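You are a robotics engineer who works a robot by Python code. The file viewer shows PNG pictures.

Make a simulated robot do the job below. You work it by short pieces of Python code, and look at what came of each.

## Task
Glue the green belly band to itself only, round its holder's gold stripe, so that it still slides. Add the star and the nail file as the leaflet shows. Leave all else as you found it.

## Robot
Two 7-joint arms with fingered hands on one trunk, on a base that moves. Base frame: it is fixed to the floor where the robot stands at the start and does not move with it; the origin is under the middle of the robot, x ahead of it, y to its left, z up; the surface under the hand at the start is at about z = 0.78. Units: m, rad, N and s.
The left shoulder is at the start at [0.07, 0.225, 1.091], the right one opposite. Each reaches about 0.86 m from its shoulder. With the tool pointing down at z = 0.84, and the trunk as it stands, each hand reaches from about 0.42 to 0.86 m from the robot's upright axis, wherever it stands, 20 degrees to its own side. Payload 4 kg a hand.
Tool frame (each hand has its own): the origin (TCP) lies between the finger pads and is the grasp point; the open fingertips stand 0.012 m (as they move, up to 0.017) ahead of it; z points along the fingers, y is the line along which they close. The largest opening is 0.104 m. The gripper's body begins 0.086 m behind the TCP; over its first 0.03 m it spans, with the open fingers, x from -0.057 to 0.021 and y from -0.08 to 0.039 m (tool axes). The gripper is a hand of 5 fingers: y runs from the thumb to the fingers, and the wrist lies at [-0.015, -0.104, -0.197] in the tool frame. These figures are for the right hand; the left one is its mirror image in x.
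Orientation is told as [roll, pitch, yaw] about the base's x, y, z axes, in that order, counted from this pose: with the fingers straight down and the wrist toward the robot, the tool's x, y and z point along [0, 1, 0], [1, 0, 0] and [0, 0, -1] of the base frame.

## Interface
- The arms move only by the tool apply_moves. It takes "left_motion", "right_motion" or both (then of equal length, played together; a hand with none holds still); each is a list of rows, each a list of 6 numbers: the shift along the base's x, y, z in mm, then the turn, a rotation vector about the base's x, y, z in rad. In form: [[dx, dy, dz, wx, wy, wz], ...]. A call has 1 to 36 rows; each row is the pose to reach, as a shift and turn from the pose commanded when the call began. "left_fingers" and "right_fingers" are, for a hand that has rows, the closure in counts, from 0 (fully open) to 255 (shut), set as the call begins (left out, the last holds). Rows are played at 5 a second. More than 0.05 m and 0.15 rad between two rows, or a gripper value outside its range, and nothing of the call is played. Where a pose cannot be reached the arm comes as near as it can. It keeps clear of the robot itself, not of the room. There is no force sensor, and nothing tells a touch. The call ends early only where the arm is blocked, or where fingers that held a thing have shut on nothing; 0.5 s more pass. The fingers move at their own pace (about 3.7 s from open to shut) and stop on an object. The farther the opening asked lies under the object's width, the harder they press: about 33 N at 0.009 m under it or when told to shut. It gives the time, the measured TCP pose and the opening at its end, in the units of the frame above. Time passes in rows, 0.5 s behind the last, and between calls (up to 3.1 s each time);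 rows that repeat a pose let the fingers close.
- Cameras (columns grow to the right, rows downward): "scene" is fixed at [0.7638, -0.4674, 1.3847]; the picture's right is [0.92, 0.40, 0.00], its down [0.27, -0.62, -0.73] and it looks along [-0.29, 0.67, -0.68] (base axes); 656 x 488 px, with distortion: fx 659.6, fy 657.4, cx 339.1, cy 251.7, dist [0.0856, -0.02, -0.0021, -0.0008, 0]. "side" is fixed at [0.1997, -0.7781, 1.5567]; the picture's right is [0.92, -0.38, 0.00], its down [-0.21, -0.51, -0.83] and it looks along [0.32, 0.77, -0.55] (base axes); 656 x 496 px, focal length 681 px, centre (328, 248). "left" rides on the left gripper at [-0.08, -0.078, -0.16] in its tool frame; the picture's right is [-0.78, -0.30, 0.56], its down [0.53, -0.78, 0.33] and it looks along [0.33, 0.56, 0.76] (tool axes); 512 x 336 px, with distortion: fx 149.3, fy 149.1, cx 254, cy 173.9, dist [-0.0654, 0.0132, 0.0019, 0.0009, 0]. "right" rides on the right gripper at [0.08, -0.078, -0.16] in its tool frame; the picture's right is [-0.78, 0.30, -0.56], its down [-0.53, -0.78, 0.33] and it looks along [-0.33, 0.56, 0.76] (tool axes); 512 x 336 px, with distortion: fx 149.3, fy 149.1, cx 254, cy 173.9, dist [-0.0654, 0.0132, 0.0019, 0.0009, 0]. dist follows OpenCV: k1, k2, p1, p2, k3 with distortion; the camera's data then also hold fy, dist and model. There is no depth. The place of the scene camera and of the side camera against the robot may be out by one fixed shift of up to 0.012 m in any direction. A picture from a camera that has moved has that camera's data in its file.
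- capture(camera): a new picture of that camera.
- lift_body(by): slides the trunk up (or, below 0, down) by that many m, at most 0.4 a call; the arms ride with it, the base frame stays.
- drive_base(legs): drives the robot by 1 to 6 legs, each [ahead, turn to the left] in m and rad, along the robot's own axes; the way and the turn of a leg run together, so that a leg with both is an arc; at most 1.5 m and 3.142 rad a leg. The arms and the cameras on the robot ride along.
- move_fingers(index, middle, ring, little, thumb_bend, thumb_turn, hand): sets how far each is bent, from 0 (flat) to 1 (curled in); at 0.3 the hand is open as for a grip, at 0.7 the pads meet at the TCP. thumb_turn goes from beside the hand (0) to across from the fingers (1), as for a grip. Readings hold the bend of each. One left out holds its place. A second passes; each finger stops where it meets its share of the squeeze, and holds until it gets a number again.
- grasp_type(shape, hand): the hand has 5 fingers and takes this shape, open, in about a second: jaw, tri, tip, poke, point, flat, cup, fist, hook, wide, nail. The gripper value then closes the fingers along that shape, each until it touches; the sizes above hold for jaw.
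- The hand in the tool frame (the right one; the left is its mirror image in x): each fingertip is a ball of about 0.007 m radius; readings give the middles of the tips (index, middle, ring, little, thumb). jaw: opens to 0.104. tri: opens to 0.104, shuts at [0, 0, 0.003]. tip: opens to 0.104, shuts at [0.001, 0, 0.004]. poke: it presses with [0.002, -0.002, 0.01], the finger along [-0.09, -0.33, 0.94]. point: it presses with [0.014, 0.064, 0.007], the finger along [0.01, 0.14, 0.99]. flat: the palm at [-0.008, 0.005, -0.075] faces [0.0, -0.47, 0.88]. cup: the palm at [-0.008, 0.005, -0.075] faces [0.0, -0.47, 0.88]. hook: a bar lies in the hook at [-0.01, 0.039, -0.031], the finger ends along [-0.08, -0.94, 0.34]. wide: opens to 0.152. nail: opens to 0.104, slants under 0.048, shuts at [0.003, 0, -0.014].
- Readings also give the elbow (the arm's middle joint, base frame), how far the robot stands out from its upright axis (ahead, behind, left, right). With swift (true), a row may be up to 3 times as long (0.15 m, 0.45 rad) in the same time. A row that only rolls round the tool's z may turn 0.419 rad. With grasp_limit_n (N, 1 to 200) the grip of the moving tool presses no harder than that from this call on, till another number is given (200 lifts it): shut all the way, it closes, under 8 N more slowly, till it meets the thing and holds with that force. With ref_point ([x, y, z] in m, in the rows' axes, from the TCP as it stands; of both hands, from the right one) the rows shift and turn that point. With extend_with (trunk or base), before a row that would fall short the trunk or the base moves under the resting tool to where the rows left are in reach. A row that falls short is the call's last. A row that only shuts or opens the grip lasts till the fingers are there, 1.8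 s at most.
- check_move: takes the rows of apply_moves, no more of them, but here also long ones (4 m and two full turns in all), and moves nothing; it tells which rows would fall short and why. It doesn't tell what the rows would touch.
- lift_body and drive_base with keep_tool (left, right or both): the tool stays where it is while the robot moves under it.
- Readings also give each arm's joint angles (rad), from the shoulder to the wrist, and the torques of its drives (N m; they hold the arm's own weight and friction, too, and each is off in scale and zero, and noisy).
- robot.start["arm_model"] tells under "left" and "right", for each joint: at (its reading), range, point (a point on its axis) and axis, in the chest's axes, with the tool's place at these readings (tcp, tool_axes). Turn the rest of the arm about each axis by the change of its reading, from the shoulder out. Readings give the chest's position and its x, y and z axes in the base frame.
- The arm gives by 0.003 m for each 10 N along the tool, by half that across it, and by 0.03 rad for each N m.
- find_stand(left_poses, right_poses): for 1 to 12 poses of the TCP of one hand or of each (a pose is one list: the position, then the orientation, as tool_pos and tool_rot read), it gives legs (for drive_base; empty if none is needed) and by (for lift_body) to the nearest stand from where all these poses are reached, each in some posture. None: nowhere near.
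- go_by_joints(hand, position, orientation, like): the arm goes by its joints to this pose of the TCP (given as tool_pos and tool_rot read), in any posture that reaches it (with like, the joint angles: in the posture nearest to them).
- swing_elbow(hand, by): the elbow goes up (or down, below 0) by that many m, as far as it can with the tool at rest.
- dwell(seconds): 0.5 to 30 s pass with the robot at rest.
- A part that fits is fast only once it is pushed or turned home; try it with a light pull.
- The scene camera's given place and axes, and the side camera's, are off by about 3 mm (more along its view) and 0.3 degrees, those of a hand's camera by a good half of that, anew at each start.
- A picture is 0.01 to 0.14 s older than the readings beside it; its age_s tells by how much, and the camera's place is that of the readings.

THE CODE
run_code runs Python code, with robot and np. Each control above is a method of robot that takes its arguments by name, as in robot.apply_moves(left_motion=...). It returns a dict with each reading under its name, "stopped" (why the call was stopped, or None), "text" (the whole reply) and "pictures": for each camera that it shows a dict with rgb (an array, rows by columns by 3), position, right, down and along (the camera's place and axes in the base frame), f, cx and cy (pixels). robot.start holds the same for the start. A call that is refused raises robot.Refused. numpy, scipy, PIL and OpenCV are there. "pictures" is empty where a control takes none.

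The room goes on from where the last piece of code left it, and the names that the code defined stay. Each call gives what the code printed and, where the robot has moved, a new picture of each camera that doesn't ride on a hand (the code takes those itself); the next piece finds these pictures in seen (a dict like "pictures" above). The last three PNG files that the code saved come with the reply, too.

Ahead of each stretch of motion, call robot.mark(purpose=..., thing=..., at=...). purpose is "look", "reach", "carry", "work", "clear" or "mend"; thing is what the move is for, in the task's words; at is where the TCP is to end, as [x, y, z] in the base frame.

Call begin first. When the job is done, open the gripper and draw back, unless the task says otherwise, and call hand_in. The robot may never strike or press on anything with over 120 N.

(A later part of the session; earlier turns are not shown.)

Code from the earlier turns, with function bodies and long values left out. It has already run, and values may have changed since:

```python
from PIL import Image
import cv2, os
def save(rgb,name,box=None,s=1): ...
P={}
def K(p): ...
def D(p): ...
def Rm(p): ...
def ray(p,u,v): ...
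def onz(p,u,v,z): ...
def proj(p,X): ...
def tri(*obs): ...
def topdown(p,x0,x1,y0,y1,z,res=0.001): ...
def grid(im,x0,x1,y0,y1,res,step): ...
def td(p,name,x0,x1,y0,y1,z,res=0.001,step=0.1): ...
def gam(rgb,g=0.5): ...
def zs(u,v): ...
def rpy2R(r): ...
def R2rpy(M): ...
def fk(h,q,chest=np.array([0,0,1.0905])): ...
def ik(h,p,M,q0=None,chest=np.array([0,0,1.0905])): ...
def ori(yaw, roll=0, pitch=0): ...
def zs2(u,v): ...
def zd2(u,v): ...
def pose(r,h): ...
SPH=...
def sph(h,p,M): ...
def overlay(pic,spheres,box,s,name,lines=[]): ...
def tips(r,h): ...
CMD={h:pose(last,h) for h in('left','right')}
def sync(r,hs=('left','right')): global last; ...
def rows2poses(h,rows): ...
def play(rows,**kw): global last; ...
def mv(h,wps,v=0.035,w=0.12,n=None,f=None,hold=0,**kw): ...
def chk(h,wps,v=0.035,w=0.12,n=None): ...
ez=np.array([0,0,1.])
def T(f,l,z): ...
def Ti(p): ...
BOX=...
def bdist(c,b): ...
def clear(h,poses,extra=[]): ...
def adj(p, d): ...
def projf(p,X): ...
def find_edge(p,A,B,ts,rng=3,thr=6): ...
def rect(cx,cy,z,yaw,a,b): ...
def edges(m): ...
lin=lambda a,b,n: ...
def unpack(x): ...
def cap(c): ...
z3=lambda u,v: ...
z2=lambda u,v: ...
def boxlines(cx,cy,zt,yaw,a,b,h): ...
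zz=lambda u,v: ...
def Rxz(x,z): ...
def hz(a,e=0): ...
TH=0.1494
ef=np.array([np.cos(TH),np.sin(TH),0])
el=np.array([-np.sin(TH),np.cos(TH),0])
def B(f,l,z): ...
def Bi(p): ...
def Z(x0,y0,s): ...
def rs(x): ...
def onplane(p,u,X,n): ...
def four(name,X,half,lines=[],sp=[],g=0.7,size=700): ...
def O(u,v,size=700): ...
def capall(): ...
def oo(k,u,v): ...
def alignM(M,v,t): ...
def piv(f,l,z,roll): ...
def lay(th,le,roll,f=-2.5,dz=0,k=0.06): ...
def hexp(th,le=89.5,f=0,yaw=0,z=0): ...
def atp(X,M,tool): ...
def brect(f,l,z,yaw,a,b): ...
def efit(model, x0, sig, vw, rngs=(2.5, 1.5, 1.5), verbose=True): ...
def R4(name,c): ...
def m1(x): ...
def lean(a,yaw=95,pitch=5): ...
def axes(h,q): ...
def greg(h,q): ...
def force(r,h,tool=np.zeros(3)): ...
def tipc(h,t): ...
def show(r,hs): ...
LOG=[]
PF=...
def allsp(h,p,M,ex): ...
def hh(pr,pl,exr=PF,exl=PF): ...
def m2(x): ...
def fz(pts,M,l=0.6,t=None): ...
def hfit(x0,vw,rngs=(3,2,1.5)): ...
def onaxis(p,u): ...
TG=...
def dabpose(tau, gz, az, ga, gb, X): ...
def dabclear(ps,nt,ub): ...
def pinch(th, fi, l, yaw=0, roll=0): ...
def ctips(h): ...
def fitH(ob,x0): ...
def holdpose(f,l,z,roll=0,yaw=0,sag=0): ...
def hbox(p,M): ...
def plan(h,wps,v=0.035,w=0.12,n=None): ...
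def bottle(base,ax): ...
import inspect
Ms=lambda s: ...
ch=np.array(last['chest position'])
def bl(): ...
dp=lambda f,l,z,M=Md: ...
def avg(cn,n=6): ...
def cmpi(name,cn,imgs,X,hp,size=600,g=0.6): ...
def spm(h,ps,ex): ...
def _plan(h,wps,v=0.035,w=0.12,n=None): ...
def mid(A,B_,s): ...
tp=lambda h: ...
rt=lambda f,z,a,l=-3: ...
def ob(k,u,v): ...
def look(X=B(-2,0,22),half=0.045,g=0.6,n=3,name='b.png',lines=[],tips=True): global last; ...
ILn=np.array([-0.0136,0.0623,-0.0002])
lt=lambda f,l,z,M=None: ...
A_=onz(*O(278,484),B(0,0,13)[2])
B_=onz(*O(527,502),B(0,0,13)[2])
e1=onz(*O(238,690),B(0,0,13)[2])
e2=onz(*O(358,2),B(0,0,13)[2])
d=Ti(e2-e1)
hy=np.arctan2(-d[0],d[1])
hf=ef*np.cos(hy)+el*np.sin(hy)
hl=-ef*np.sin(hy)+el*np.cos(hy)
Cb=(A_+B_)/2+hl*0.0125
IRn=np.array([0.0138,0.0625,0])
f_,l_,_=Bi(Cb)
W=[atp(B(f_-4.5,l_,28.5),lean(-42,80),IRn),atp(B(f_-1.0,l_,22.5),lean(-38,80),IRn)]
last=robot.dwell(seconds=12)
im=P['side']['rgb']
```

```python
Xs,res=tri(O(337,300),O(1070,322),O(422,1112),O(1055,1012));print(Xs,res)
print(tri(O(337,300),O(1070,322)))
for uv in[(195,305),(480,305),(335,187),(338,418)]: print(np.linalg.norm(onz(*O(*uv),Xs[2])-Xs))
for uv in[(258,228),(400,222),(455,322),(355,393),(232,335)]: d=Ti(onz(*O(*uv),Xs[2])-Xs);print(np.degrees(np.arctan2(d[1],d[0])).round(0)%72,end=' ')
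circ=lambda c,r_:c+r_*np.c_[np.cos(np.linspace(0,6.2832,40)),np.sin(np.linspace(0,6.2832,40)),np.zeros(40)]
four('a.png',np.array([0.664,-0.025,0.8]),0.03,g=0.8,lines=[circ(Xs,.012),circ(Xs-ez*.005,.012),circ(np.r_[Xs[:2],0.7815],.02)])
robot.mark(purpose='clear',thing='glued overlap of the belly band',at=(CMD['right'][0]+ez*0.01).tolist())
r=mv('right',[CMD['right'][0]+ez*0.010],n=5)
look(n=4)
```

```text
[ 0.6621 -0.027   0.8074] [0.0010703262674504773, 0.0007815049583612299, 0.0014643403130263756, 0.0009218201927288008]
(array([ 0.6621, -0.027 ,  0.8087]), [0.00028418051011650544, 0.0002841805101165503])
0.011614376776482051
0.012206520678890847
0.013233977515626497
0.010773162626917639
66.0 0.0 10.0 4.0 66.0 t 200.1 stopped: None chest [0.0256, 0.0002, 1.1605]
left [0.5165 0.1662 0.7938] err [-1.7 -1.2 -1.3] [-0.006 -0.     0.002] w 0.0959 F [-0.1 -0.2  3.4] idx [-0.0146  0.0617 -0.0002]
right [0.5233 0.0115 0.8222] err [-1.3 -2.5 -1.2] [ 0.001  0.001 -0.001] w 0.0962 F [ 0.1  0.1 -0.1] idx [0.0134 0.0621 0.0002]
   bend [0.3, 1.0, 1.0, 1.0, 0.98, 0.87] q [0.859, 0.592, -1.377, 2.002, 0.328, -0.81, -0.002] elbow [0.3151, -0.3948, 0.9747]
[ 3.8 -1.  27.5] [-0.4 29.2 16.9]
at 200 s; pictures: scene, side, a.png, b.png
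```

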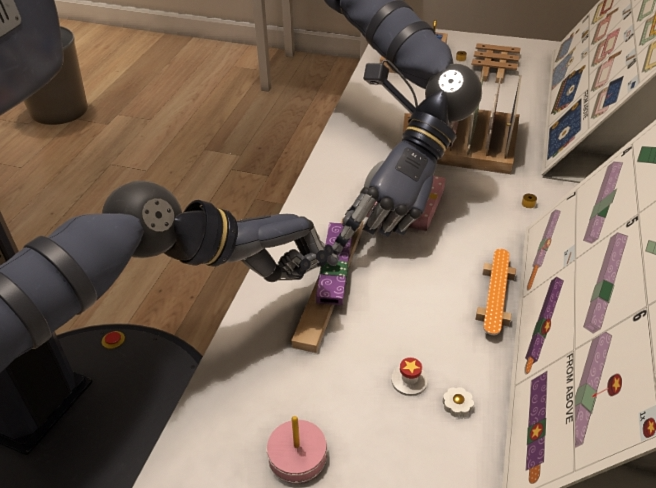

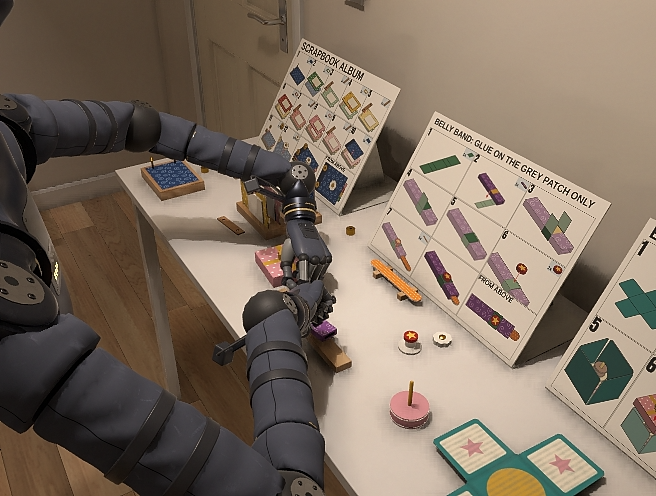

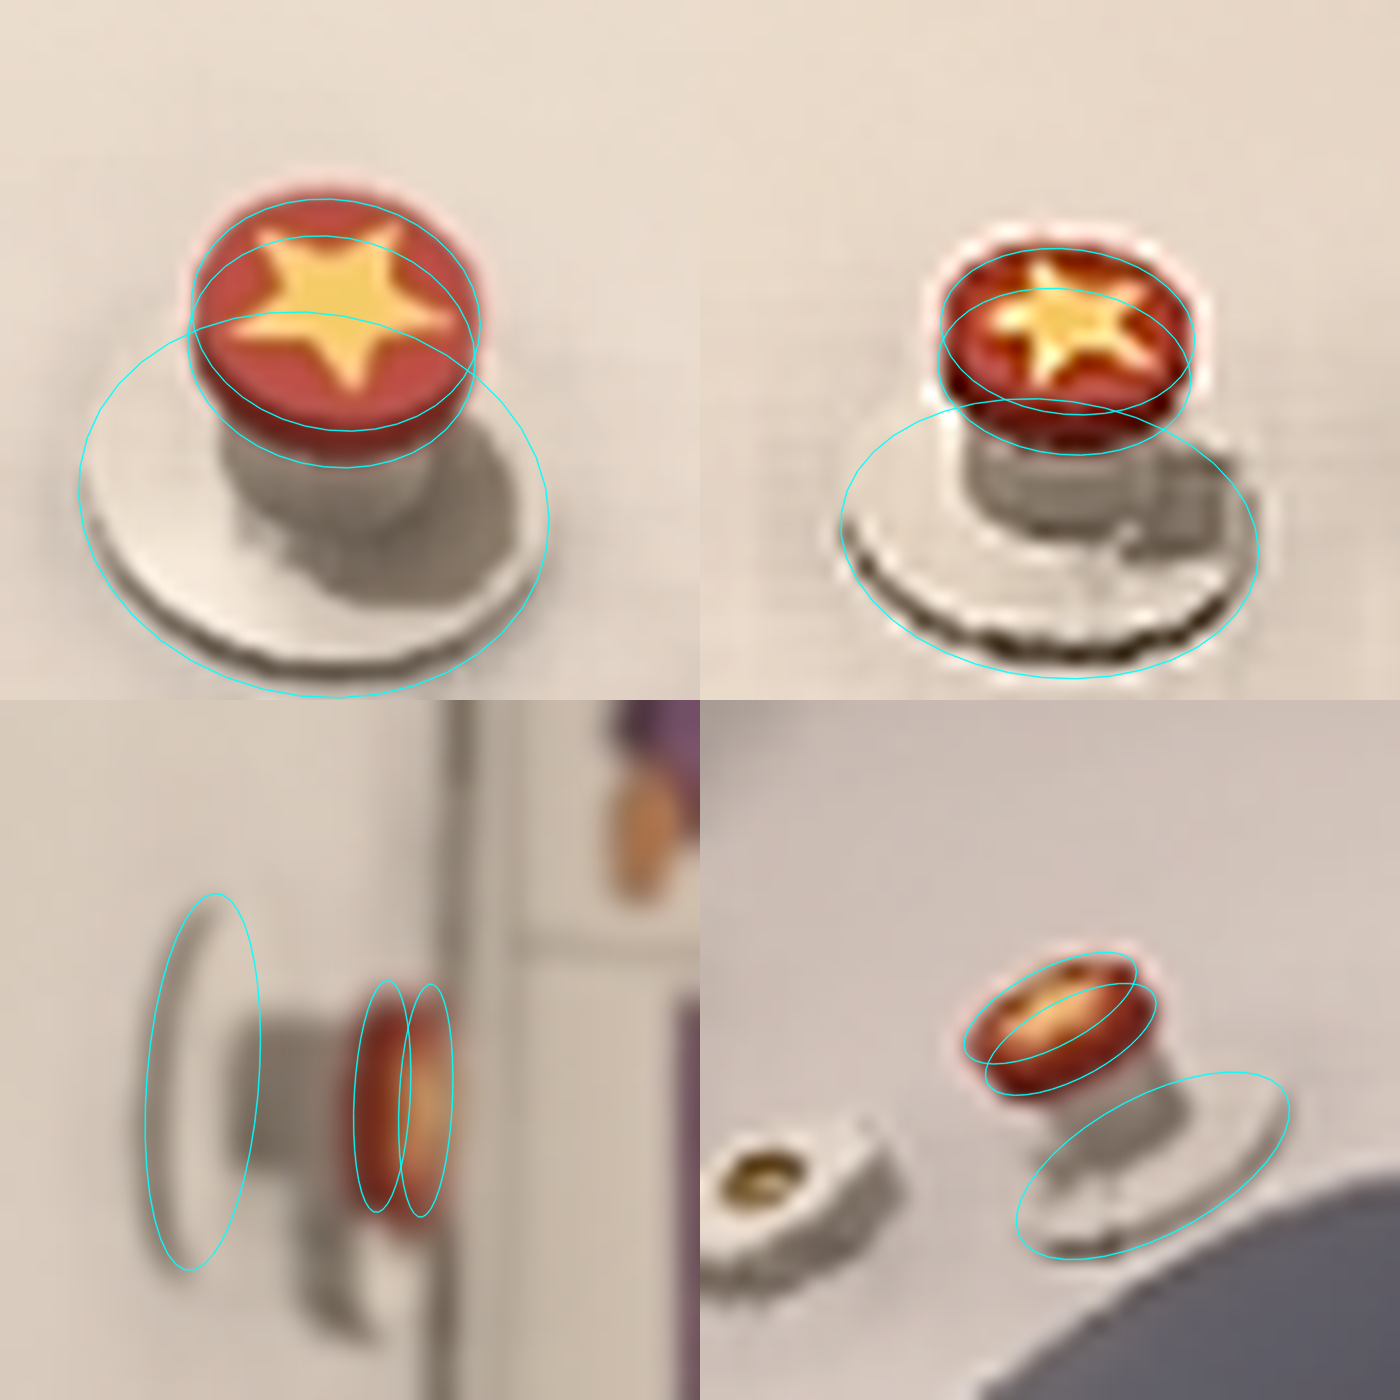

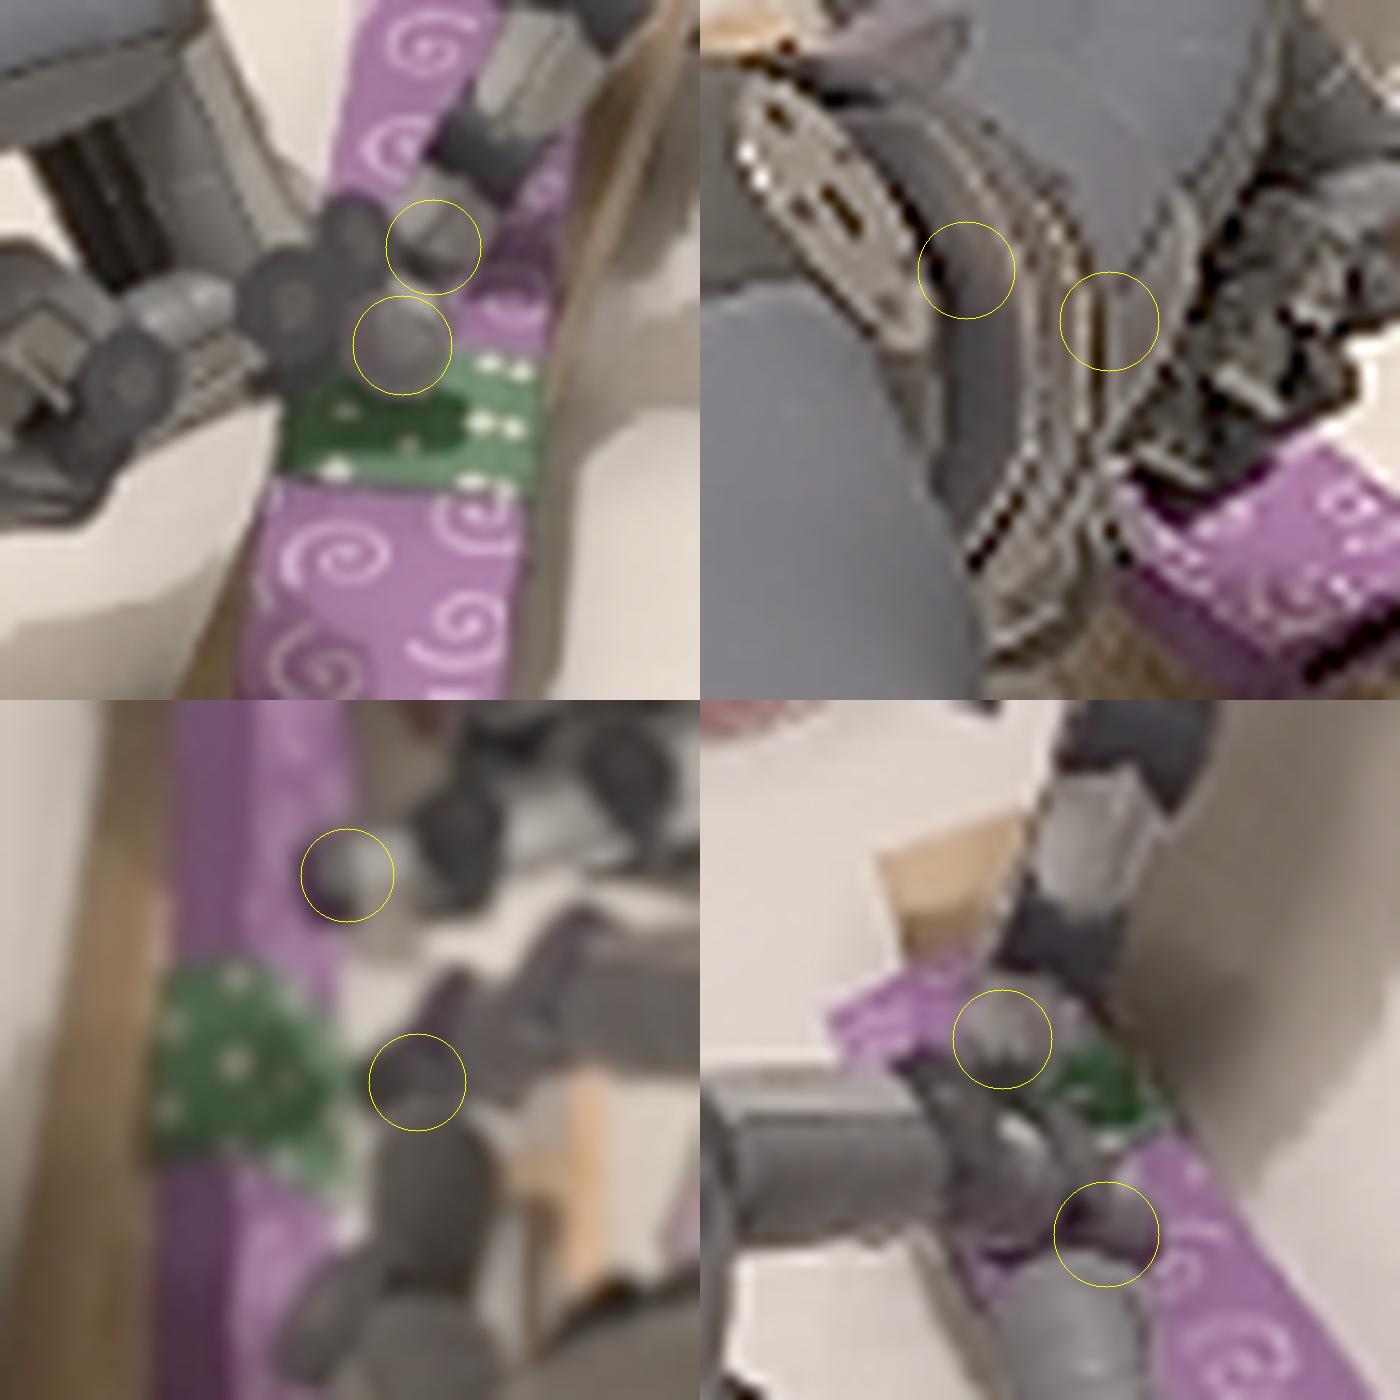

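```python
for c in('scene','side'): avg(c,8)
im=P['side']['rgb']
src=np.float32([[598,868],[884,1075],[748,1305],[484,1075]])/5+np.float32([360,100])-0.5
H_=cv2.getPerspectiveTransform(src,np.float32([[0,0],[700,0],[700,520],[0,520]]))
a=cv2.warpPerspective(im,H_,(700,700),flags=cv2.INTER_CUBIC)
b=np.array(Image.fromarray(P['scene']['rgb']).crop((480,360,608,488)).rotate(90).resize((700,700),Image.BICUBIC))
Image.fromarray(np.concatenate([a,b],1)).save('c.png')
four('a.png',np.array([0.73,0.14,0.795]),0.095,g=0.8)
```

```text
at 200 s; pictures: c.png, a.png
```

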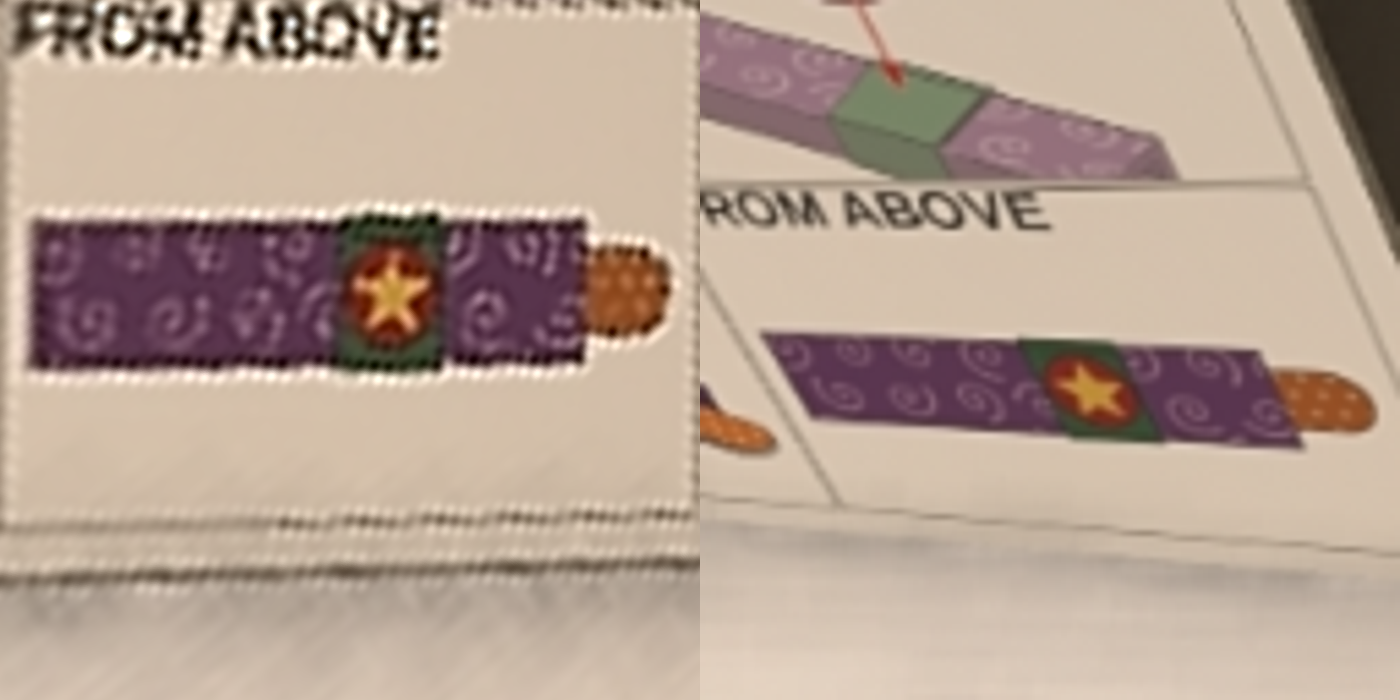

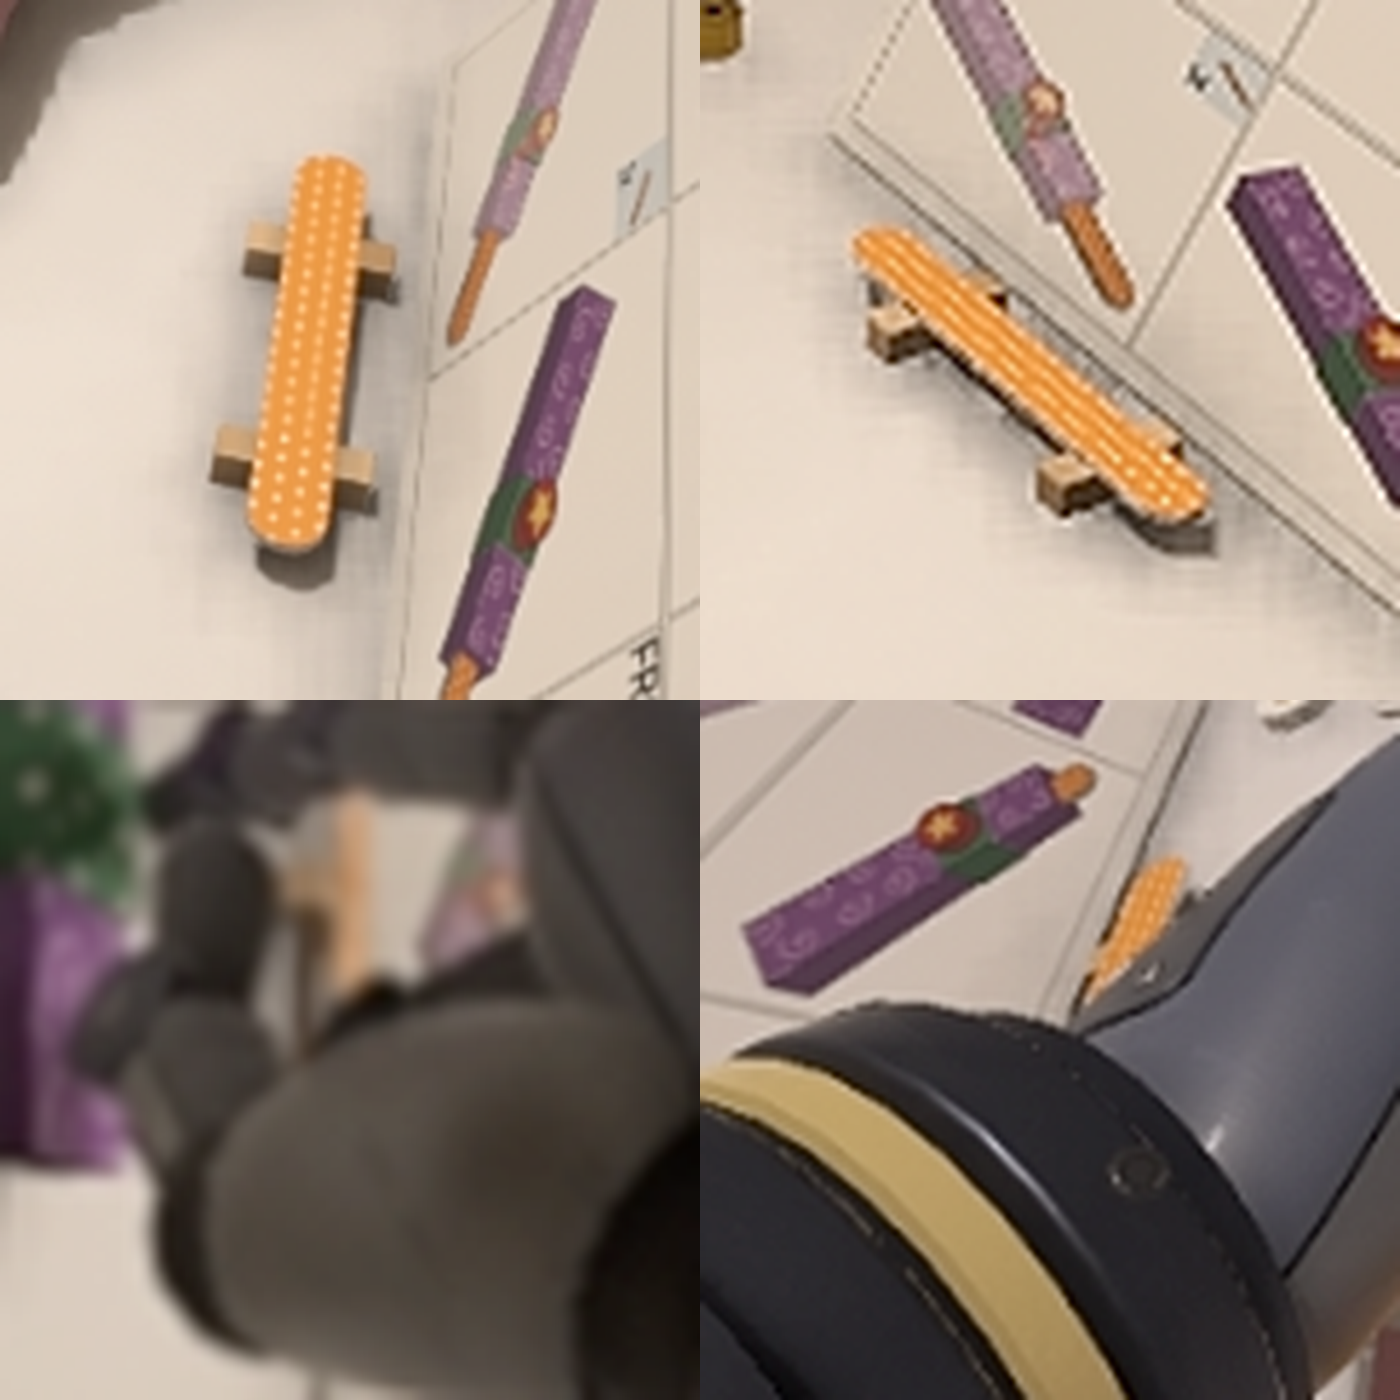

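```python
F1,res=tri(O(330,153),O(862,232));print(F1,Bi(F1),res)
F0,res=tri(O(287,546),O(1197,510),O(1175,858));print(F0,Bi(F0),res,np.linalg.norm(F1-F0))
for a,b in[((211,452),(1062,488)),((211,481),(1060,514)),((216,425),(1037,464)),((243,245),(888,334)),((243,273),(887,362)),((378,478),(1183,440))]:
    X,res=tri(O(*a),O(*b));print(Bi(X),np.round(res,4))
for uv in[(330,153),(287,546),(262,400),(341,410),(285,230),(362,240)]: print(uv,Bi(onz(*O(*uv),0.7975)))
for uv in[(833,138),(1399,615),(1207,703),(1085,1000)]: print('leaflet base',Bi(onz(*O(*uv),0.782)))
print(BOX['lf'],BOX['lid'])
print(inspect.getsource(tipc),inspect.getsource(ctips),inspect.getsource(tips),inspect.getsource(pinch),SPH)
for l_ in LOG:
    for h in('left','right'):
        if l_[h+'_shape'] in('tri','tip','nail'): print(l_['clock'],h,l_[h+'_shape'],l_[h+'_width'],[l_[h+'_fingertips'][i] for i in(0,1,4)])
```

```text
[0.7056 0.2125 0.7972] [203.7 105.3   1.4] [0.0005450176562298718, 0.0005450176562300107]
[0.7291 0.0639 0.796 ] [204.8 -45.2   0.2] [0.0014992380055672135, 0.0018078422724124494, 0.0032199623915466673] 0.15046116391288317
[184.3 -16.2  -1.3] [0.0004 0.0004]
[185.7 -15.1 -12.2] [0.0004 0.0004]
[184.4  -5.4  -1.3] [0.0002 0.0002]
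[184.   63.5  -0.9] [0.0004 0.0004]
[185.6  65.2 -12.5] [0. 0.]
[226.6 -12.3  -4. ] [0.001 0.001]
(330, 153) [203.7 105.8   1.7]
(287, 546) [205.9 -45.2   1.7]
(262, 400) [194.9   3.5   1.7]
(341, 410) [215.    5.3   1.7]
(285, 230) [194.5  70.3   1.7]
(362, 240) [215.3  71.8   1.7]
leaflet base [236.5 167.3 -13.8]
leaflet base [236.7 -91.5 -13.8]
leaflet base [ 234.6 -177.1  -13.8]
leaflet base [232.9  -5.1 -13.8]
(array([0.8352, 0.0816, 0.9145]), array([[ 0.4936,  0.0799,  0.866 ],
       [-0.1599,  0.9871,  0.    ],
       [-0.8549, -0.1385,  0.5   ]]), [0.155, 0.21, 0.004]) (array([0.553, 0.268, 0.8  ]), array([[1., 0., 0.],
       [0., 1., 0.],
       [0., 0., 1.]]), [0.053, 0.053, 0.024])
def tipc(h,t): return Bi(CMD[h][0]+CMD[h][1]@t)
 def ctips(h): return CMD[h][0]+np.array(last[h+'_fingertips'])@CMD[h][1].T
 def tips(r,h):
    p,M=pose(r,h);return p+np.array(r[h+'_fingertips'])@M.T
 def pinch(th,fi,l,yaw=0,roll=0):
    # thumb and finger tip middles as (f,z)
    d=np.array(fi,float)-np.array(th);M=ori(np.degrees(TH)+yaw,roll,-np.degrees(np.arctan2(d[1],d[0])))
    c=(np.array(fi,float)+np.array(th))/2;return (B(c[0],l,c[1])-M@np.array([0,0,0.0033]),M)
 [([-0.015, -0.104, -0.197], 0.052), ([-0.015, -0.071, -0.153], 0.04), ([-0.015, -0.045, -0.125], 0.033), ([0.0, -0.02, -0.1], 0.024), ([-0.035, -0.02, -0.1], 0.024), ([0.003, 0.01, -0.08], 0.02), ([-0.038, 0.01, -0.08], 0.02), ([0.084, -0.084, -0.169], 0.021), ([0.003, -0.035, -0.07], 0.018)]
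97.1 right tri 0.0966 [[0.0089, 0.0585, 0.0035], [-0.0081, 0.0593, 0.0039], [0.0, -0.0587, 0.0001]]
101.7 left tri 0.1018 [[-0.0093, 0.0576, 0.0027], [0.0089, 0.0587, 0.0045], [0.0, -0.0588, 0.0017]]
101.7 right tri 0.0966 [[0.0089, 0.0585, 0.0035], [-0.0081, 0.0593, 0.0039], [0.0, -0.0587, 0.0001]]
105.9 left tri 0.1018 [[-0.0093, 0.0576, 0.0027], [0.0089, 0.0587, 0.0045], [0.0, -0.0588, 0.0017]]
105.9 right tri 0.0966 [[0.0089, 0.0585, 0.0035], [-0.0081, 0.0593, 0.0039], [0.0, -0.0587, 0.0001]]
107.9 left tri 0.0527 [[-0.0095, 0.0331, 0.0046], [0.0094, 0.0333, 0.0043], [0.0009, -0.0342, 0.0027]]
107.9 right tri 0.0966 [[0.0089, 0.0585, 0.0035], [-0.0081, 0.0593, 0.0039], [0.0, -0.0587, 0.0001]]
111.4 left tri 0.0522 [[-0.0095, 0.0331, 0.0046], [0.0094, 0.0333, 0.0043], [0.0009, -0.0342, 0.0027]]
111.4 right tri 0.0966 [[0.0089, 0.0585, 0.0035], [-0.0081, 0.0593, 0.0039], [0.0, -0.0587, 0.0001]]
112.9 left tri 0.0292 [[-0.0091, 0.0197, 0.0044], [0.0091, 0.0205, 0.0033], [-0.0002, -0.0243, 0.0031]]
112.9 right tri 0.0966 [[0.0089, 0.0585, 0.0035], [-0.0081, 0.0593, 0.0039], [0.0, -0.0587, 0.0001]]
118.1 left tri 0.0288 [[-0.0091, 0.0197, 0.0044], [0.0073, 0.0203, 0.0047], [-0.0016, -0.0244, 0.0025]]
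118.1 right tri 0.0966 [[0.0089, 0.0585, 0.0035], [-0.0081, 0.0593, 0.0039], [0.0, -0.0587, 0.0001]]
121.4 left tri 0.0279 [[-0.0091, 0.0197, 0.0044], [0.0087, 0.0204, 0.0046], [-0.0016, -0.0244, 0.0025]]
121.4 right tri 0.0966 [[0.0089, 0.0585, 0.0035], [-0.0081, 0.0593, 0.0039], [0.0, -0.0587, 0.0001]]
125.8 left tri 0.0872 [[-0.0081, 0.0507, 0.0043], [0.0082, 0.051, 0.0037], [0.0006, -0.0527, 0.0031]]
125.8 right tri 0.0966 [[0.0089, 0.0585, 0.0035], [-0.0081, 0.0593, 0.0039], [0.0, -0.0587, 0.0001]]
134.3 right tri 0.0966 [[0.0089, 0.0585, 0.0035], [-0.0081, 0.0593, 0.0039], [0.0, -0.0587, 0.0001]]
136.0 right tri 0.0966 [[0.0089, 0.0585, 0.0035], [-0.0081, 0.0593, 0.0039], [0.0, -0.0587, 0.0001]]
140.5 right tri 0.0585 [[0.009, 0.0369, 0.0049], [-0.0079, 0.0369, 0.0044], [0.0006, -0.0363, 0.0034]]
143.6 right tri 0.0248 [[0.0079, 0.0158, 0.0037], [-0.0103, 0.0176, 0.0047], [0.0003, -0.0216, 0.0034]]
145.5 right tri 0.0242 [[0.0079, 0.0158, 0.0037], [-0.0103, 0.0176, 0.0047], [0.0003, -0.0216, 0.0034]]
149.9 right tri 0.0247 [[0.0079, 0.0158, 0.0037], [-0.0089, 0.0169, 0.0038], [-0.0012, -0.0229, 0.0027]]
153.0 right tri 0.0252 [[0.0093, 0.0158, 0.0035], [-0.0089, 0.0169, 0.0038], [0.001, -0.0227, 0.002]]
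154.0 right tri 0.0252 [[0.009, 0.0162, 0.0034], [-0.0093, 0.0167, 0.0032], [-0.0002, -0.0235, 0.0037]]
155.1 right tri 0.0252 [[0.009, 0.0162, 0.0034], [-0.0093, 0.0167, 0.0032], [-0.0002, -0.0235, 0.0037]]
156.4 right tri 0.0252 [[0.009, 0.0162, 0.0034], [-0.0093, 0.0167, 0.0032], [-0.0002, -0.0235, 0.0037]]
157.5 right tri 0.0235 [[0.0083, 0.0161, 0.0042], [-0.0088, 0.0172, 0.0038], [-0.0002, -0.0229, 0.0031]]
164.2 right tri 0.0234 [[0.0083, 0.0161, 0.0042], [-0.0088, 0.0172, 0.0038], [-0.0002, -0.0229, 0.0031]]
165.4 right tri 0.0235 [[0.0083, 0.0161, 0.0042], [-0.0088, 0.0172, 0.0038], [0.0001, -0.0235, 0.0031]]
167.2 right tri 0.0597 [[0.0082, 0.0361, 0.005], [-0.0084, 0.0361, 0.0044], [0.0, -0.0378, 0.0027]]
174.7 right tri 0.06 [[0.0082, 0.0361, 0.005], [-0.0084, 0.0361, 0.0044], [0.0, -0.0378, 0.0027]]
at 200 s; pictures: none, as the robot has not moved
```

```python
Xs=np.array([0.6617,-0.0258,0.8072]);TS=np.array([0,-0.0014,0.0036])
Mp=ori(91,0,-2);Mq=ori(100,0,-2)
place=atp(Cb+ez*0.007,Mq,TS)
for Mh_ in(ori(-70,0,-3),ori(-55,0,-3),lean(10,-70,-8),lean(0,-60,-12)):
    ps=atp(B(-4.5,66,16.5),Mh_,ILn);q,e,pts=ik('left',*ps,np.array(last['left_joint angles']),ch)
    print(hh(place,ps,TG,PF),{k:float(v[0]) for k,v in clear('left',[ps],PF).items()},q.round(2),round(e,4))
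for ps in(atp(Xs,Mp,TS),place):
    q,e,pts=ik('right',*ps,np.array(last['right_joint angles']),ch);print(q.round(2),round(e,4),pts[3].round(2),{k:float(v[0]) for k,v in clear('right',[ps],TG).items()})
WR=[(CMD['right'][0]+np.array([0.005,-0.015,0.03]),lean(-32,81)),atp(Xs+np.array([-0.015,0,0.045]),Mp,TS)]
rows=chk('right',WR)
```

```text
(0.02, 15, 10) {'lf': 0.1919, 'sb': 0.2595, 'rack': 0.0987, 'lid': 0.0044} [ 1.13  1.11 -1.52  1.85  1.73 -0.7  -0.7 ] 0.0
(0.02, 15, 10) {'lf': 0.2107, 'sb': 0.2703, 'rack': 0.1234, 'lid': 0.0035} [ 0.92  1.16 -1.33  2.02  1.29 -0.66 -0.15] 0.0
(0.02, 15, 10) {'lf': 0.1838, 'sb': 0.2431, 'rack': 0.0726, 'lid': -0.0055} [ 1.13  1.07 -1.53  1.71  2.02 -0.77 -0.88] 0.0
(0.022, 15, 10) {'lf': 0.203, 'sb': 0.2627, 'rack': 0.0969, 'lid': -0.0058} [ 1.02  1.2  -1.54  1.93  1.69 -0.41 -0.62] 0.0
[ 1.05  0.12 -0.8   0.76  1.36 -1.35 -1.23] 0.0 [ 0.39 -0.25  1.01] {'lf': 0.0802, 'sb': 0.3886, 'rack': 0.3708, 'lid': 0.1993}
[ 0.94  0.19 -1.07  1.36  1.37 -1.26 -0.83] 0.0 [ 0.37 -0.27  0.97] {'lf': 0.1886, 'sb': 0.3404, 'rack': 0.2497, 'lid': 0.0864}
9 every row is in reach
right fingertips at the last pose, as now bent (base frame): [[0.632, 0.035, 0.856], [0.657, -0.035, 0.911], [0.672, -0.037, 0.917], [0.684, -0.038, 0.92], [0.628, 0.002, 0.882]]
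at 200 s; pictures: scene, side
```

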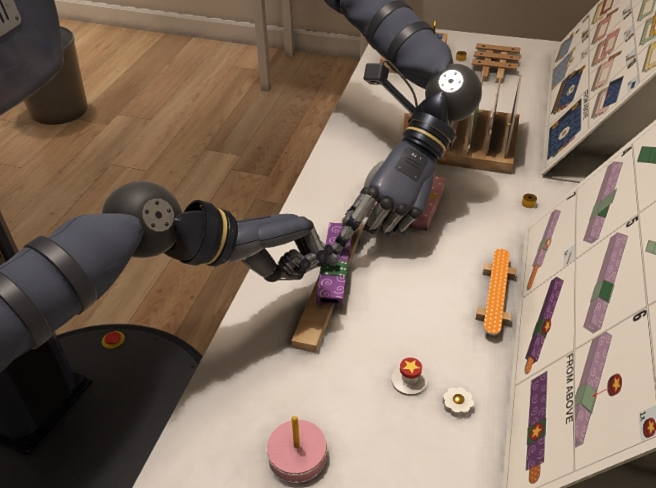

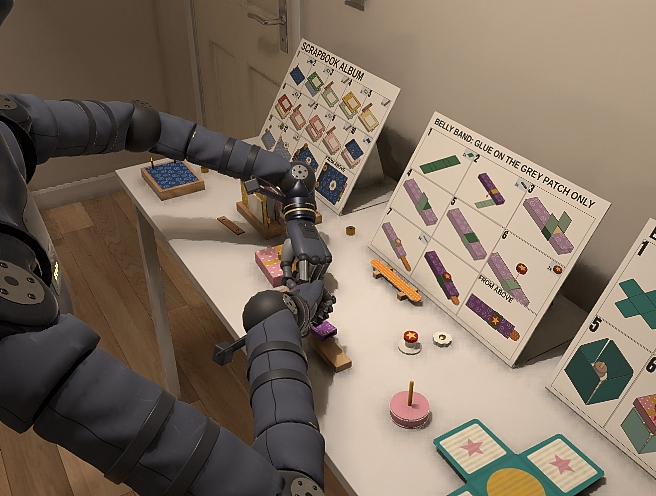

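```python
WL=[lt(0.5,29,26),lt(-2,72,55)]
rl=plan('left',WL,n=10);rr=plan('right',WR,n=10)
pl=rows2poses('left',rl);prs=rows2poses('right',rr)
cl={k:float(v[0]) for k,v in clear('left',pl,PF).items()};print(cl,hh(place,pl[-1],TG,PF),min(hh(a,b) for a,b in zip(prs,pl)))
assert min(cl.values())>0.005 and min(hh(a,b) for a,b in zip(prs,pl))[0]>0.005
robot.mark(purpose='reach',thing='star',at=atp(Xs-ez*0.002,Mp,TS)[0].tolist())
r=play({'right':rr,'left':rl})
last=robot.grasp_type(shape='tri',hand='right');show(last,['right']);print(last['right_fingertips'])
look(X=B(2,15,12),half=0.08,tips=False,g=0.8,n=5)
```

```text
{'lf': 0.1436, 'sb': 0.163, 'rack': 0.0505, 'lid': 0.0126} (0.016, 15, 9) (0.022, 9, 9)
t 202.6 stopped: None chest [0.0269, 0.0009, 1.1613]
left [0.5092 0.2082 0.8311] err [-0.2 -2.1 -2.4] [ 0.001 -0.001  0.002] w 0.0959 F [ 0.  -0.4 -0.6] idx [-0.0146  0.0617 -0.0002]
   bend [0.29, 1.0, 1.0, 1.0, 0.98, 0.87] q [1.162, 0.878, -1.478, 1.302, 2.346, -1.269, -1.15] elbow [0.3042, 0.4665, 1.073]
right [ 0.6466 -0.0273  0.8541] err [-0.5 -2.7 -1.7] [ 0.004  0.    -0.003] w 0.0962 F [-0.3  0.3  0.2] idx [0.0134 0.0621 0.0002]
   bend [0.29, 1.0, 1.0, 1.0, 0.98, 0.87] q [1.25, 0.311, -1.299, 0.981, 1.817, -1.166, -1.084] elbow [0.4028, -0.3047, 1.0616]
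t 203.5 stopped: None chest [0.0269, 0.0009, 1.1613]
left [0.5093 0.208  0.8311] err [-0.1 -2.3 -2.4] [ 0.001 -0.001  0.002] w 0.0959 F [-0.   0.2 -0. ] idx [-0.0146  0.0617 -0.0002]
right [ 0.6469 -0.0276  0.8536] err [-0.2 -3.1 -2.2] [ 0.     0.003 -0.001] w 0.0943 F [-0.1 -0.   0.6] idx [0.0084 0.0578 0.0031]
   bend [0.31, 0.37, 0.97, 0.97, 0.32, 0.97] q [1.251, 0.304, -1.299, 0.969, 1.819, -1.175, -1.093] elbow [0.4036, -0.3051, 1.0672]
[[0.0084, 0.0578, 0.0031], [-0.0092, 0.0498, 0.0051], [-0.0249, -0.0079, -0.0586], [-0.0363, -0.0083, -0.0623], [0.0012, -0.0557, 0.0021]]
[109.5 -61.9  59. ] [-2.9 72.7 55.3]
at 204 s; pictures: scene, side, b.png
```

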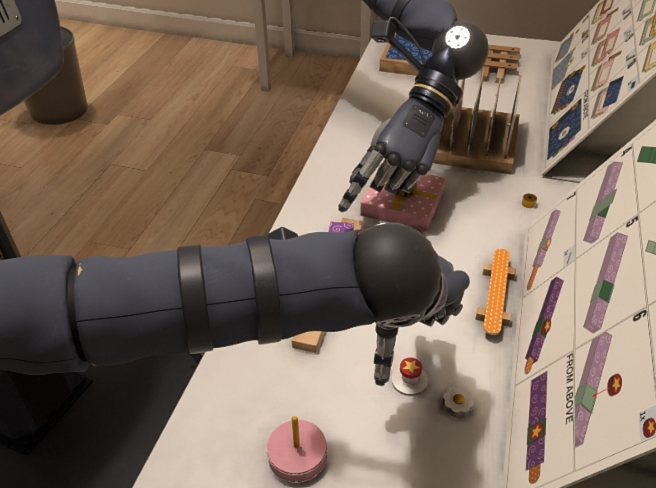

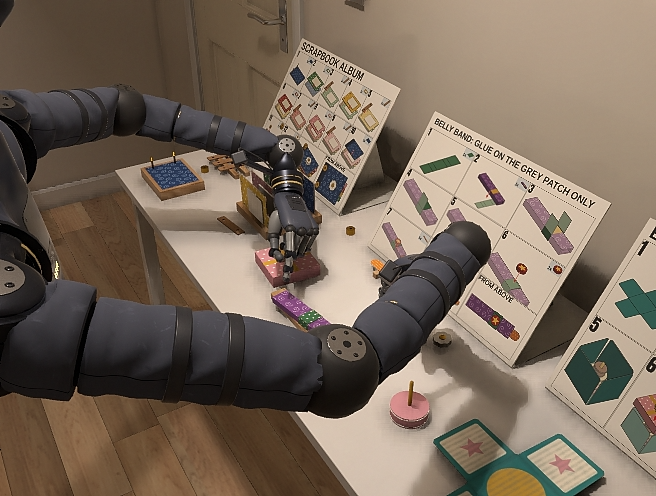

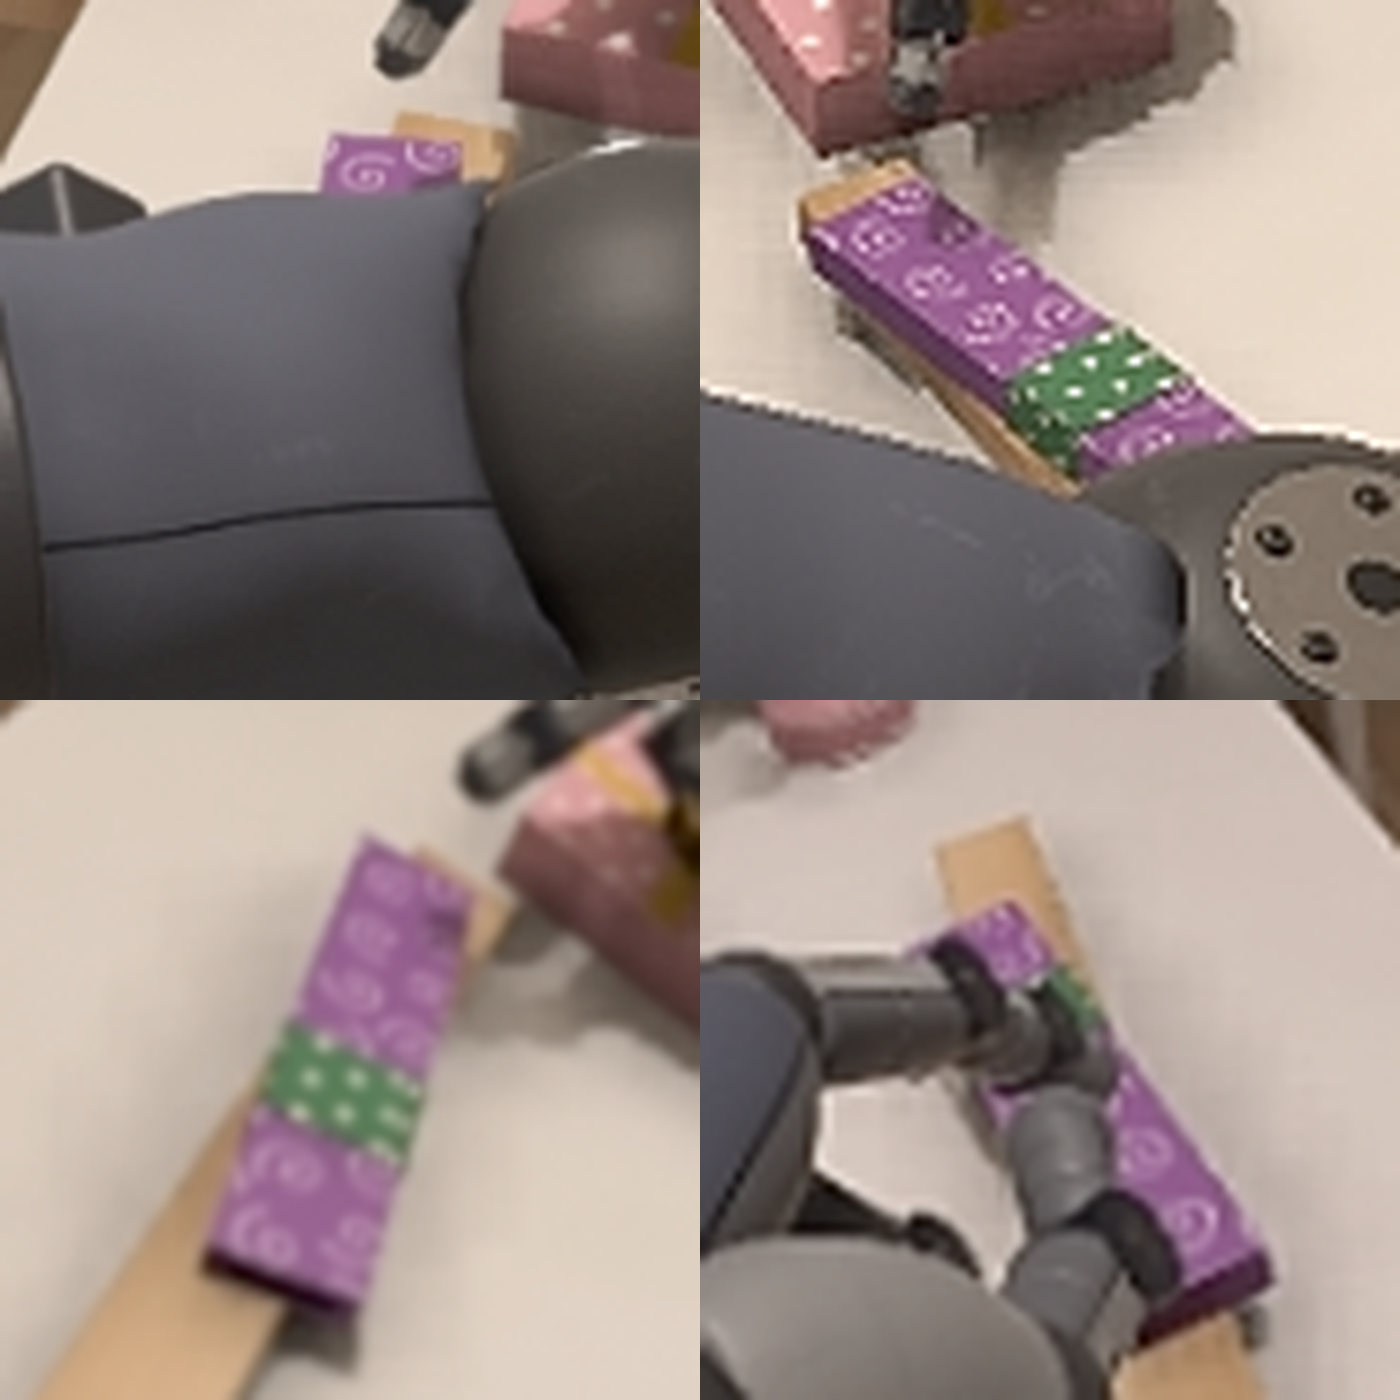

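```python
obs=[ob((1,1,1),331,133),ob((1,-1,1),460,140),ob((1,1,1),806,232),ob((1,-1,1),915,175),ob((1,1,1),365,832),ob((1,-1,1),482,890),ob((0,1,1),203,1258),ob((0,-1,1),362,1308),ob((0,1,1),1012,897),ob((0,-1,1),903,945),ob((1,1,1),1272,1250),ob((1,1,0),1277,1283)]
Hp,HM=fitH(obs,np.r_[B(12,-51,0.8),TH+np.radians(100),0,0])
for uv in[(1008,381),(1125,325),(1190,372),(1075,435),(288,1020),(432,1075),(405,1168),(254,1103)]:
    X=onz(*O(*uv),B(0,0,15)[2]);print(Bi(X),(HM.T@(X-Hp)*1000).round(1))
G=atp(Xs-ez*0.002,Mp,TS)
r=mv('right',[G[0]+ez*0.015,G[0]],n=10,f=255*(1-0.033/0.104),grasp_limit_n=200)
for c in('scene','side','left','right'): avg(c,4)
ct=ctips('right')[[0,1,4]];print((ct-Xs)*1000)
four('a.png',Xs,0.04,g=0.7,lines=[circ(Xs,.012),circ(Xs-ez*.005,.012)],sp=[(c,0.0063) for c in ct])
```

```text
open end [ 13.1 -49.8   0. ] closed end [-8.6 88.7  1.2] yaw,sag,roll [ 8.9 -0.5 -3.5] rms 0.48
[-13.3  10.6  15. ] [63.9 15.8 15.4]
[19.4 14.4 15. ] [ 62.6 -17.   13.4]
[23.5 -7.8 15. ] [ 40.  -17.6  13.6]
[ -9.7 -13.6  15. ] [39.4 16.  15.6]
[-14.3  10.5  15. ] [63.9 16.8 15.5]
[17.3 19.6 15. ] [ 68.  -15.7  13.5]
[ 21.8 -10.2  15. ] [ 37.9 -15.6  13.7]
[-10.5 -15.6  15. ] [37.5 17.1 15.7]
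t 205.9 stopped: None chest [0.027, 0.001, 1.1613]
left [0.5094 0.2081 0.8308] err [-0.  -2.3 -2.7] [ 0.001 -0.001  0.002] w 0.0959 F [-0.  -0.  -0.2] idx [-0.0146  0.0617 -0.0002]
right [ 0.6628 -0.0257  0.8066] err [ 0.9 -1.3 -2.2] [ 0.     0.003 -0.001] w 0.0325 F [-0.3 -0.2  0.8] idx [0.0097 0.0232 0.0044]
   bend [0.57, 0.57, 0.95, 0.96, 0.58, 1.0] q [1.201, 0.199, -1.276, 0.742, 1.815, -1.168, -1.25] elbow [0.4031, -0.2728, 1.0457]
[[-10.1281  24.4399  -1.941 ]
 [  8.1553  25.5517  -1.7132]
 [  0.2946 -22.6055  -2.1891]]
at 206 s; pictures: scene, side, a.png
```

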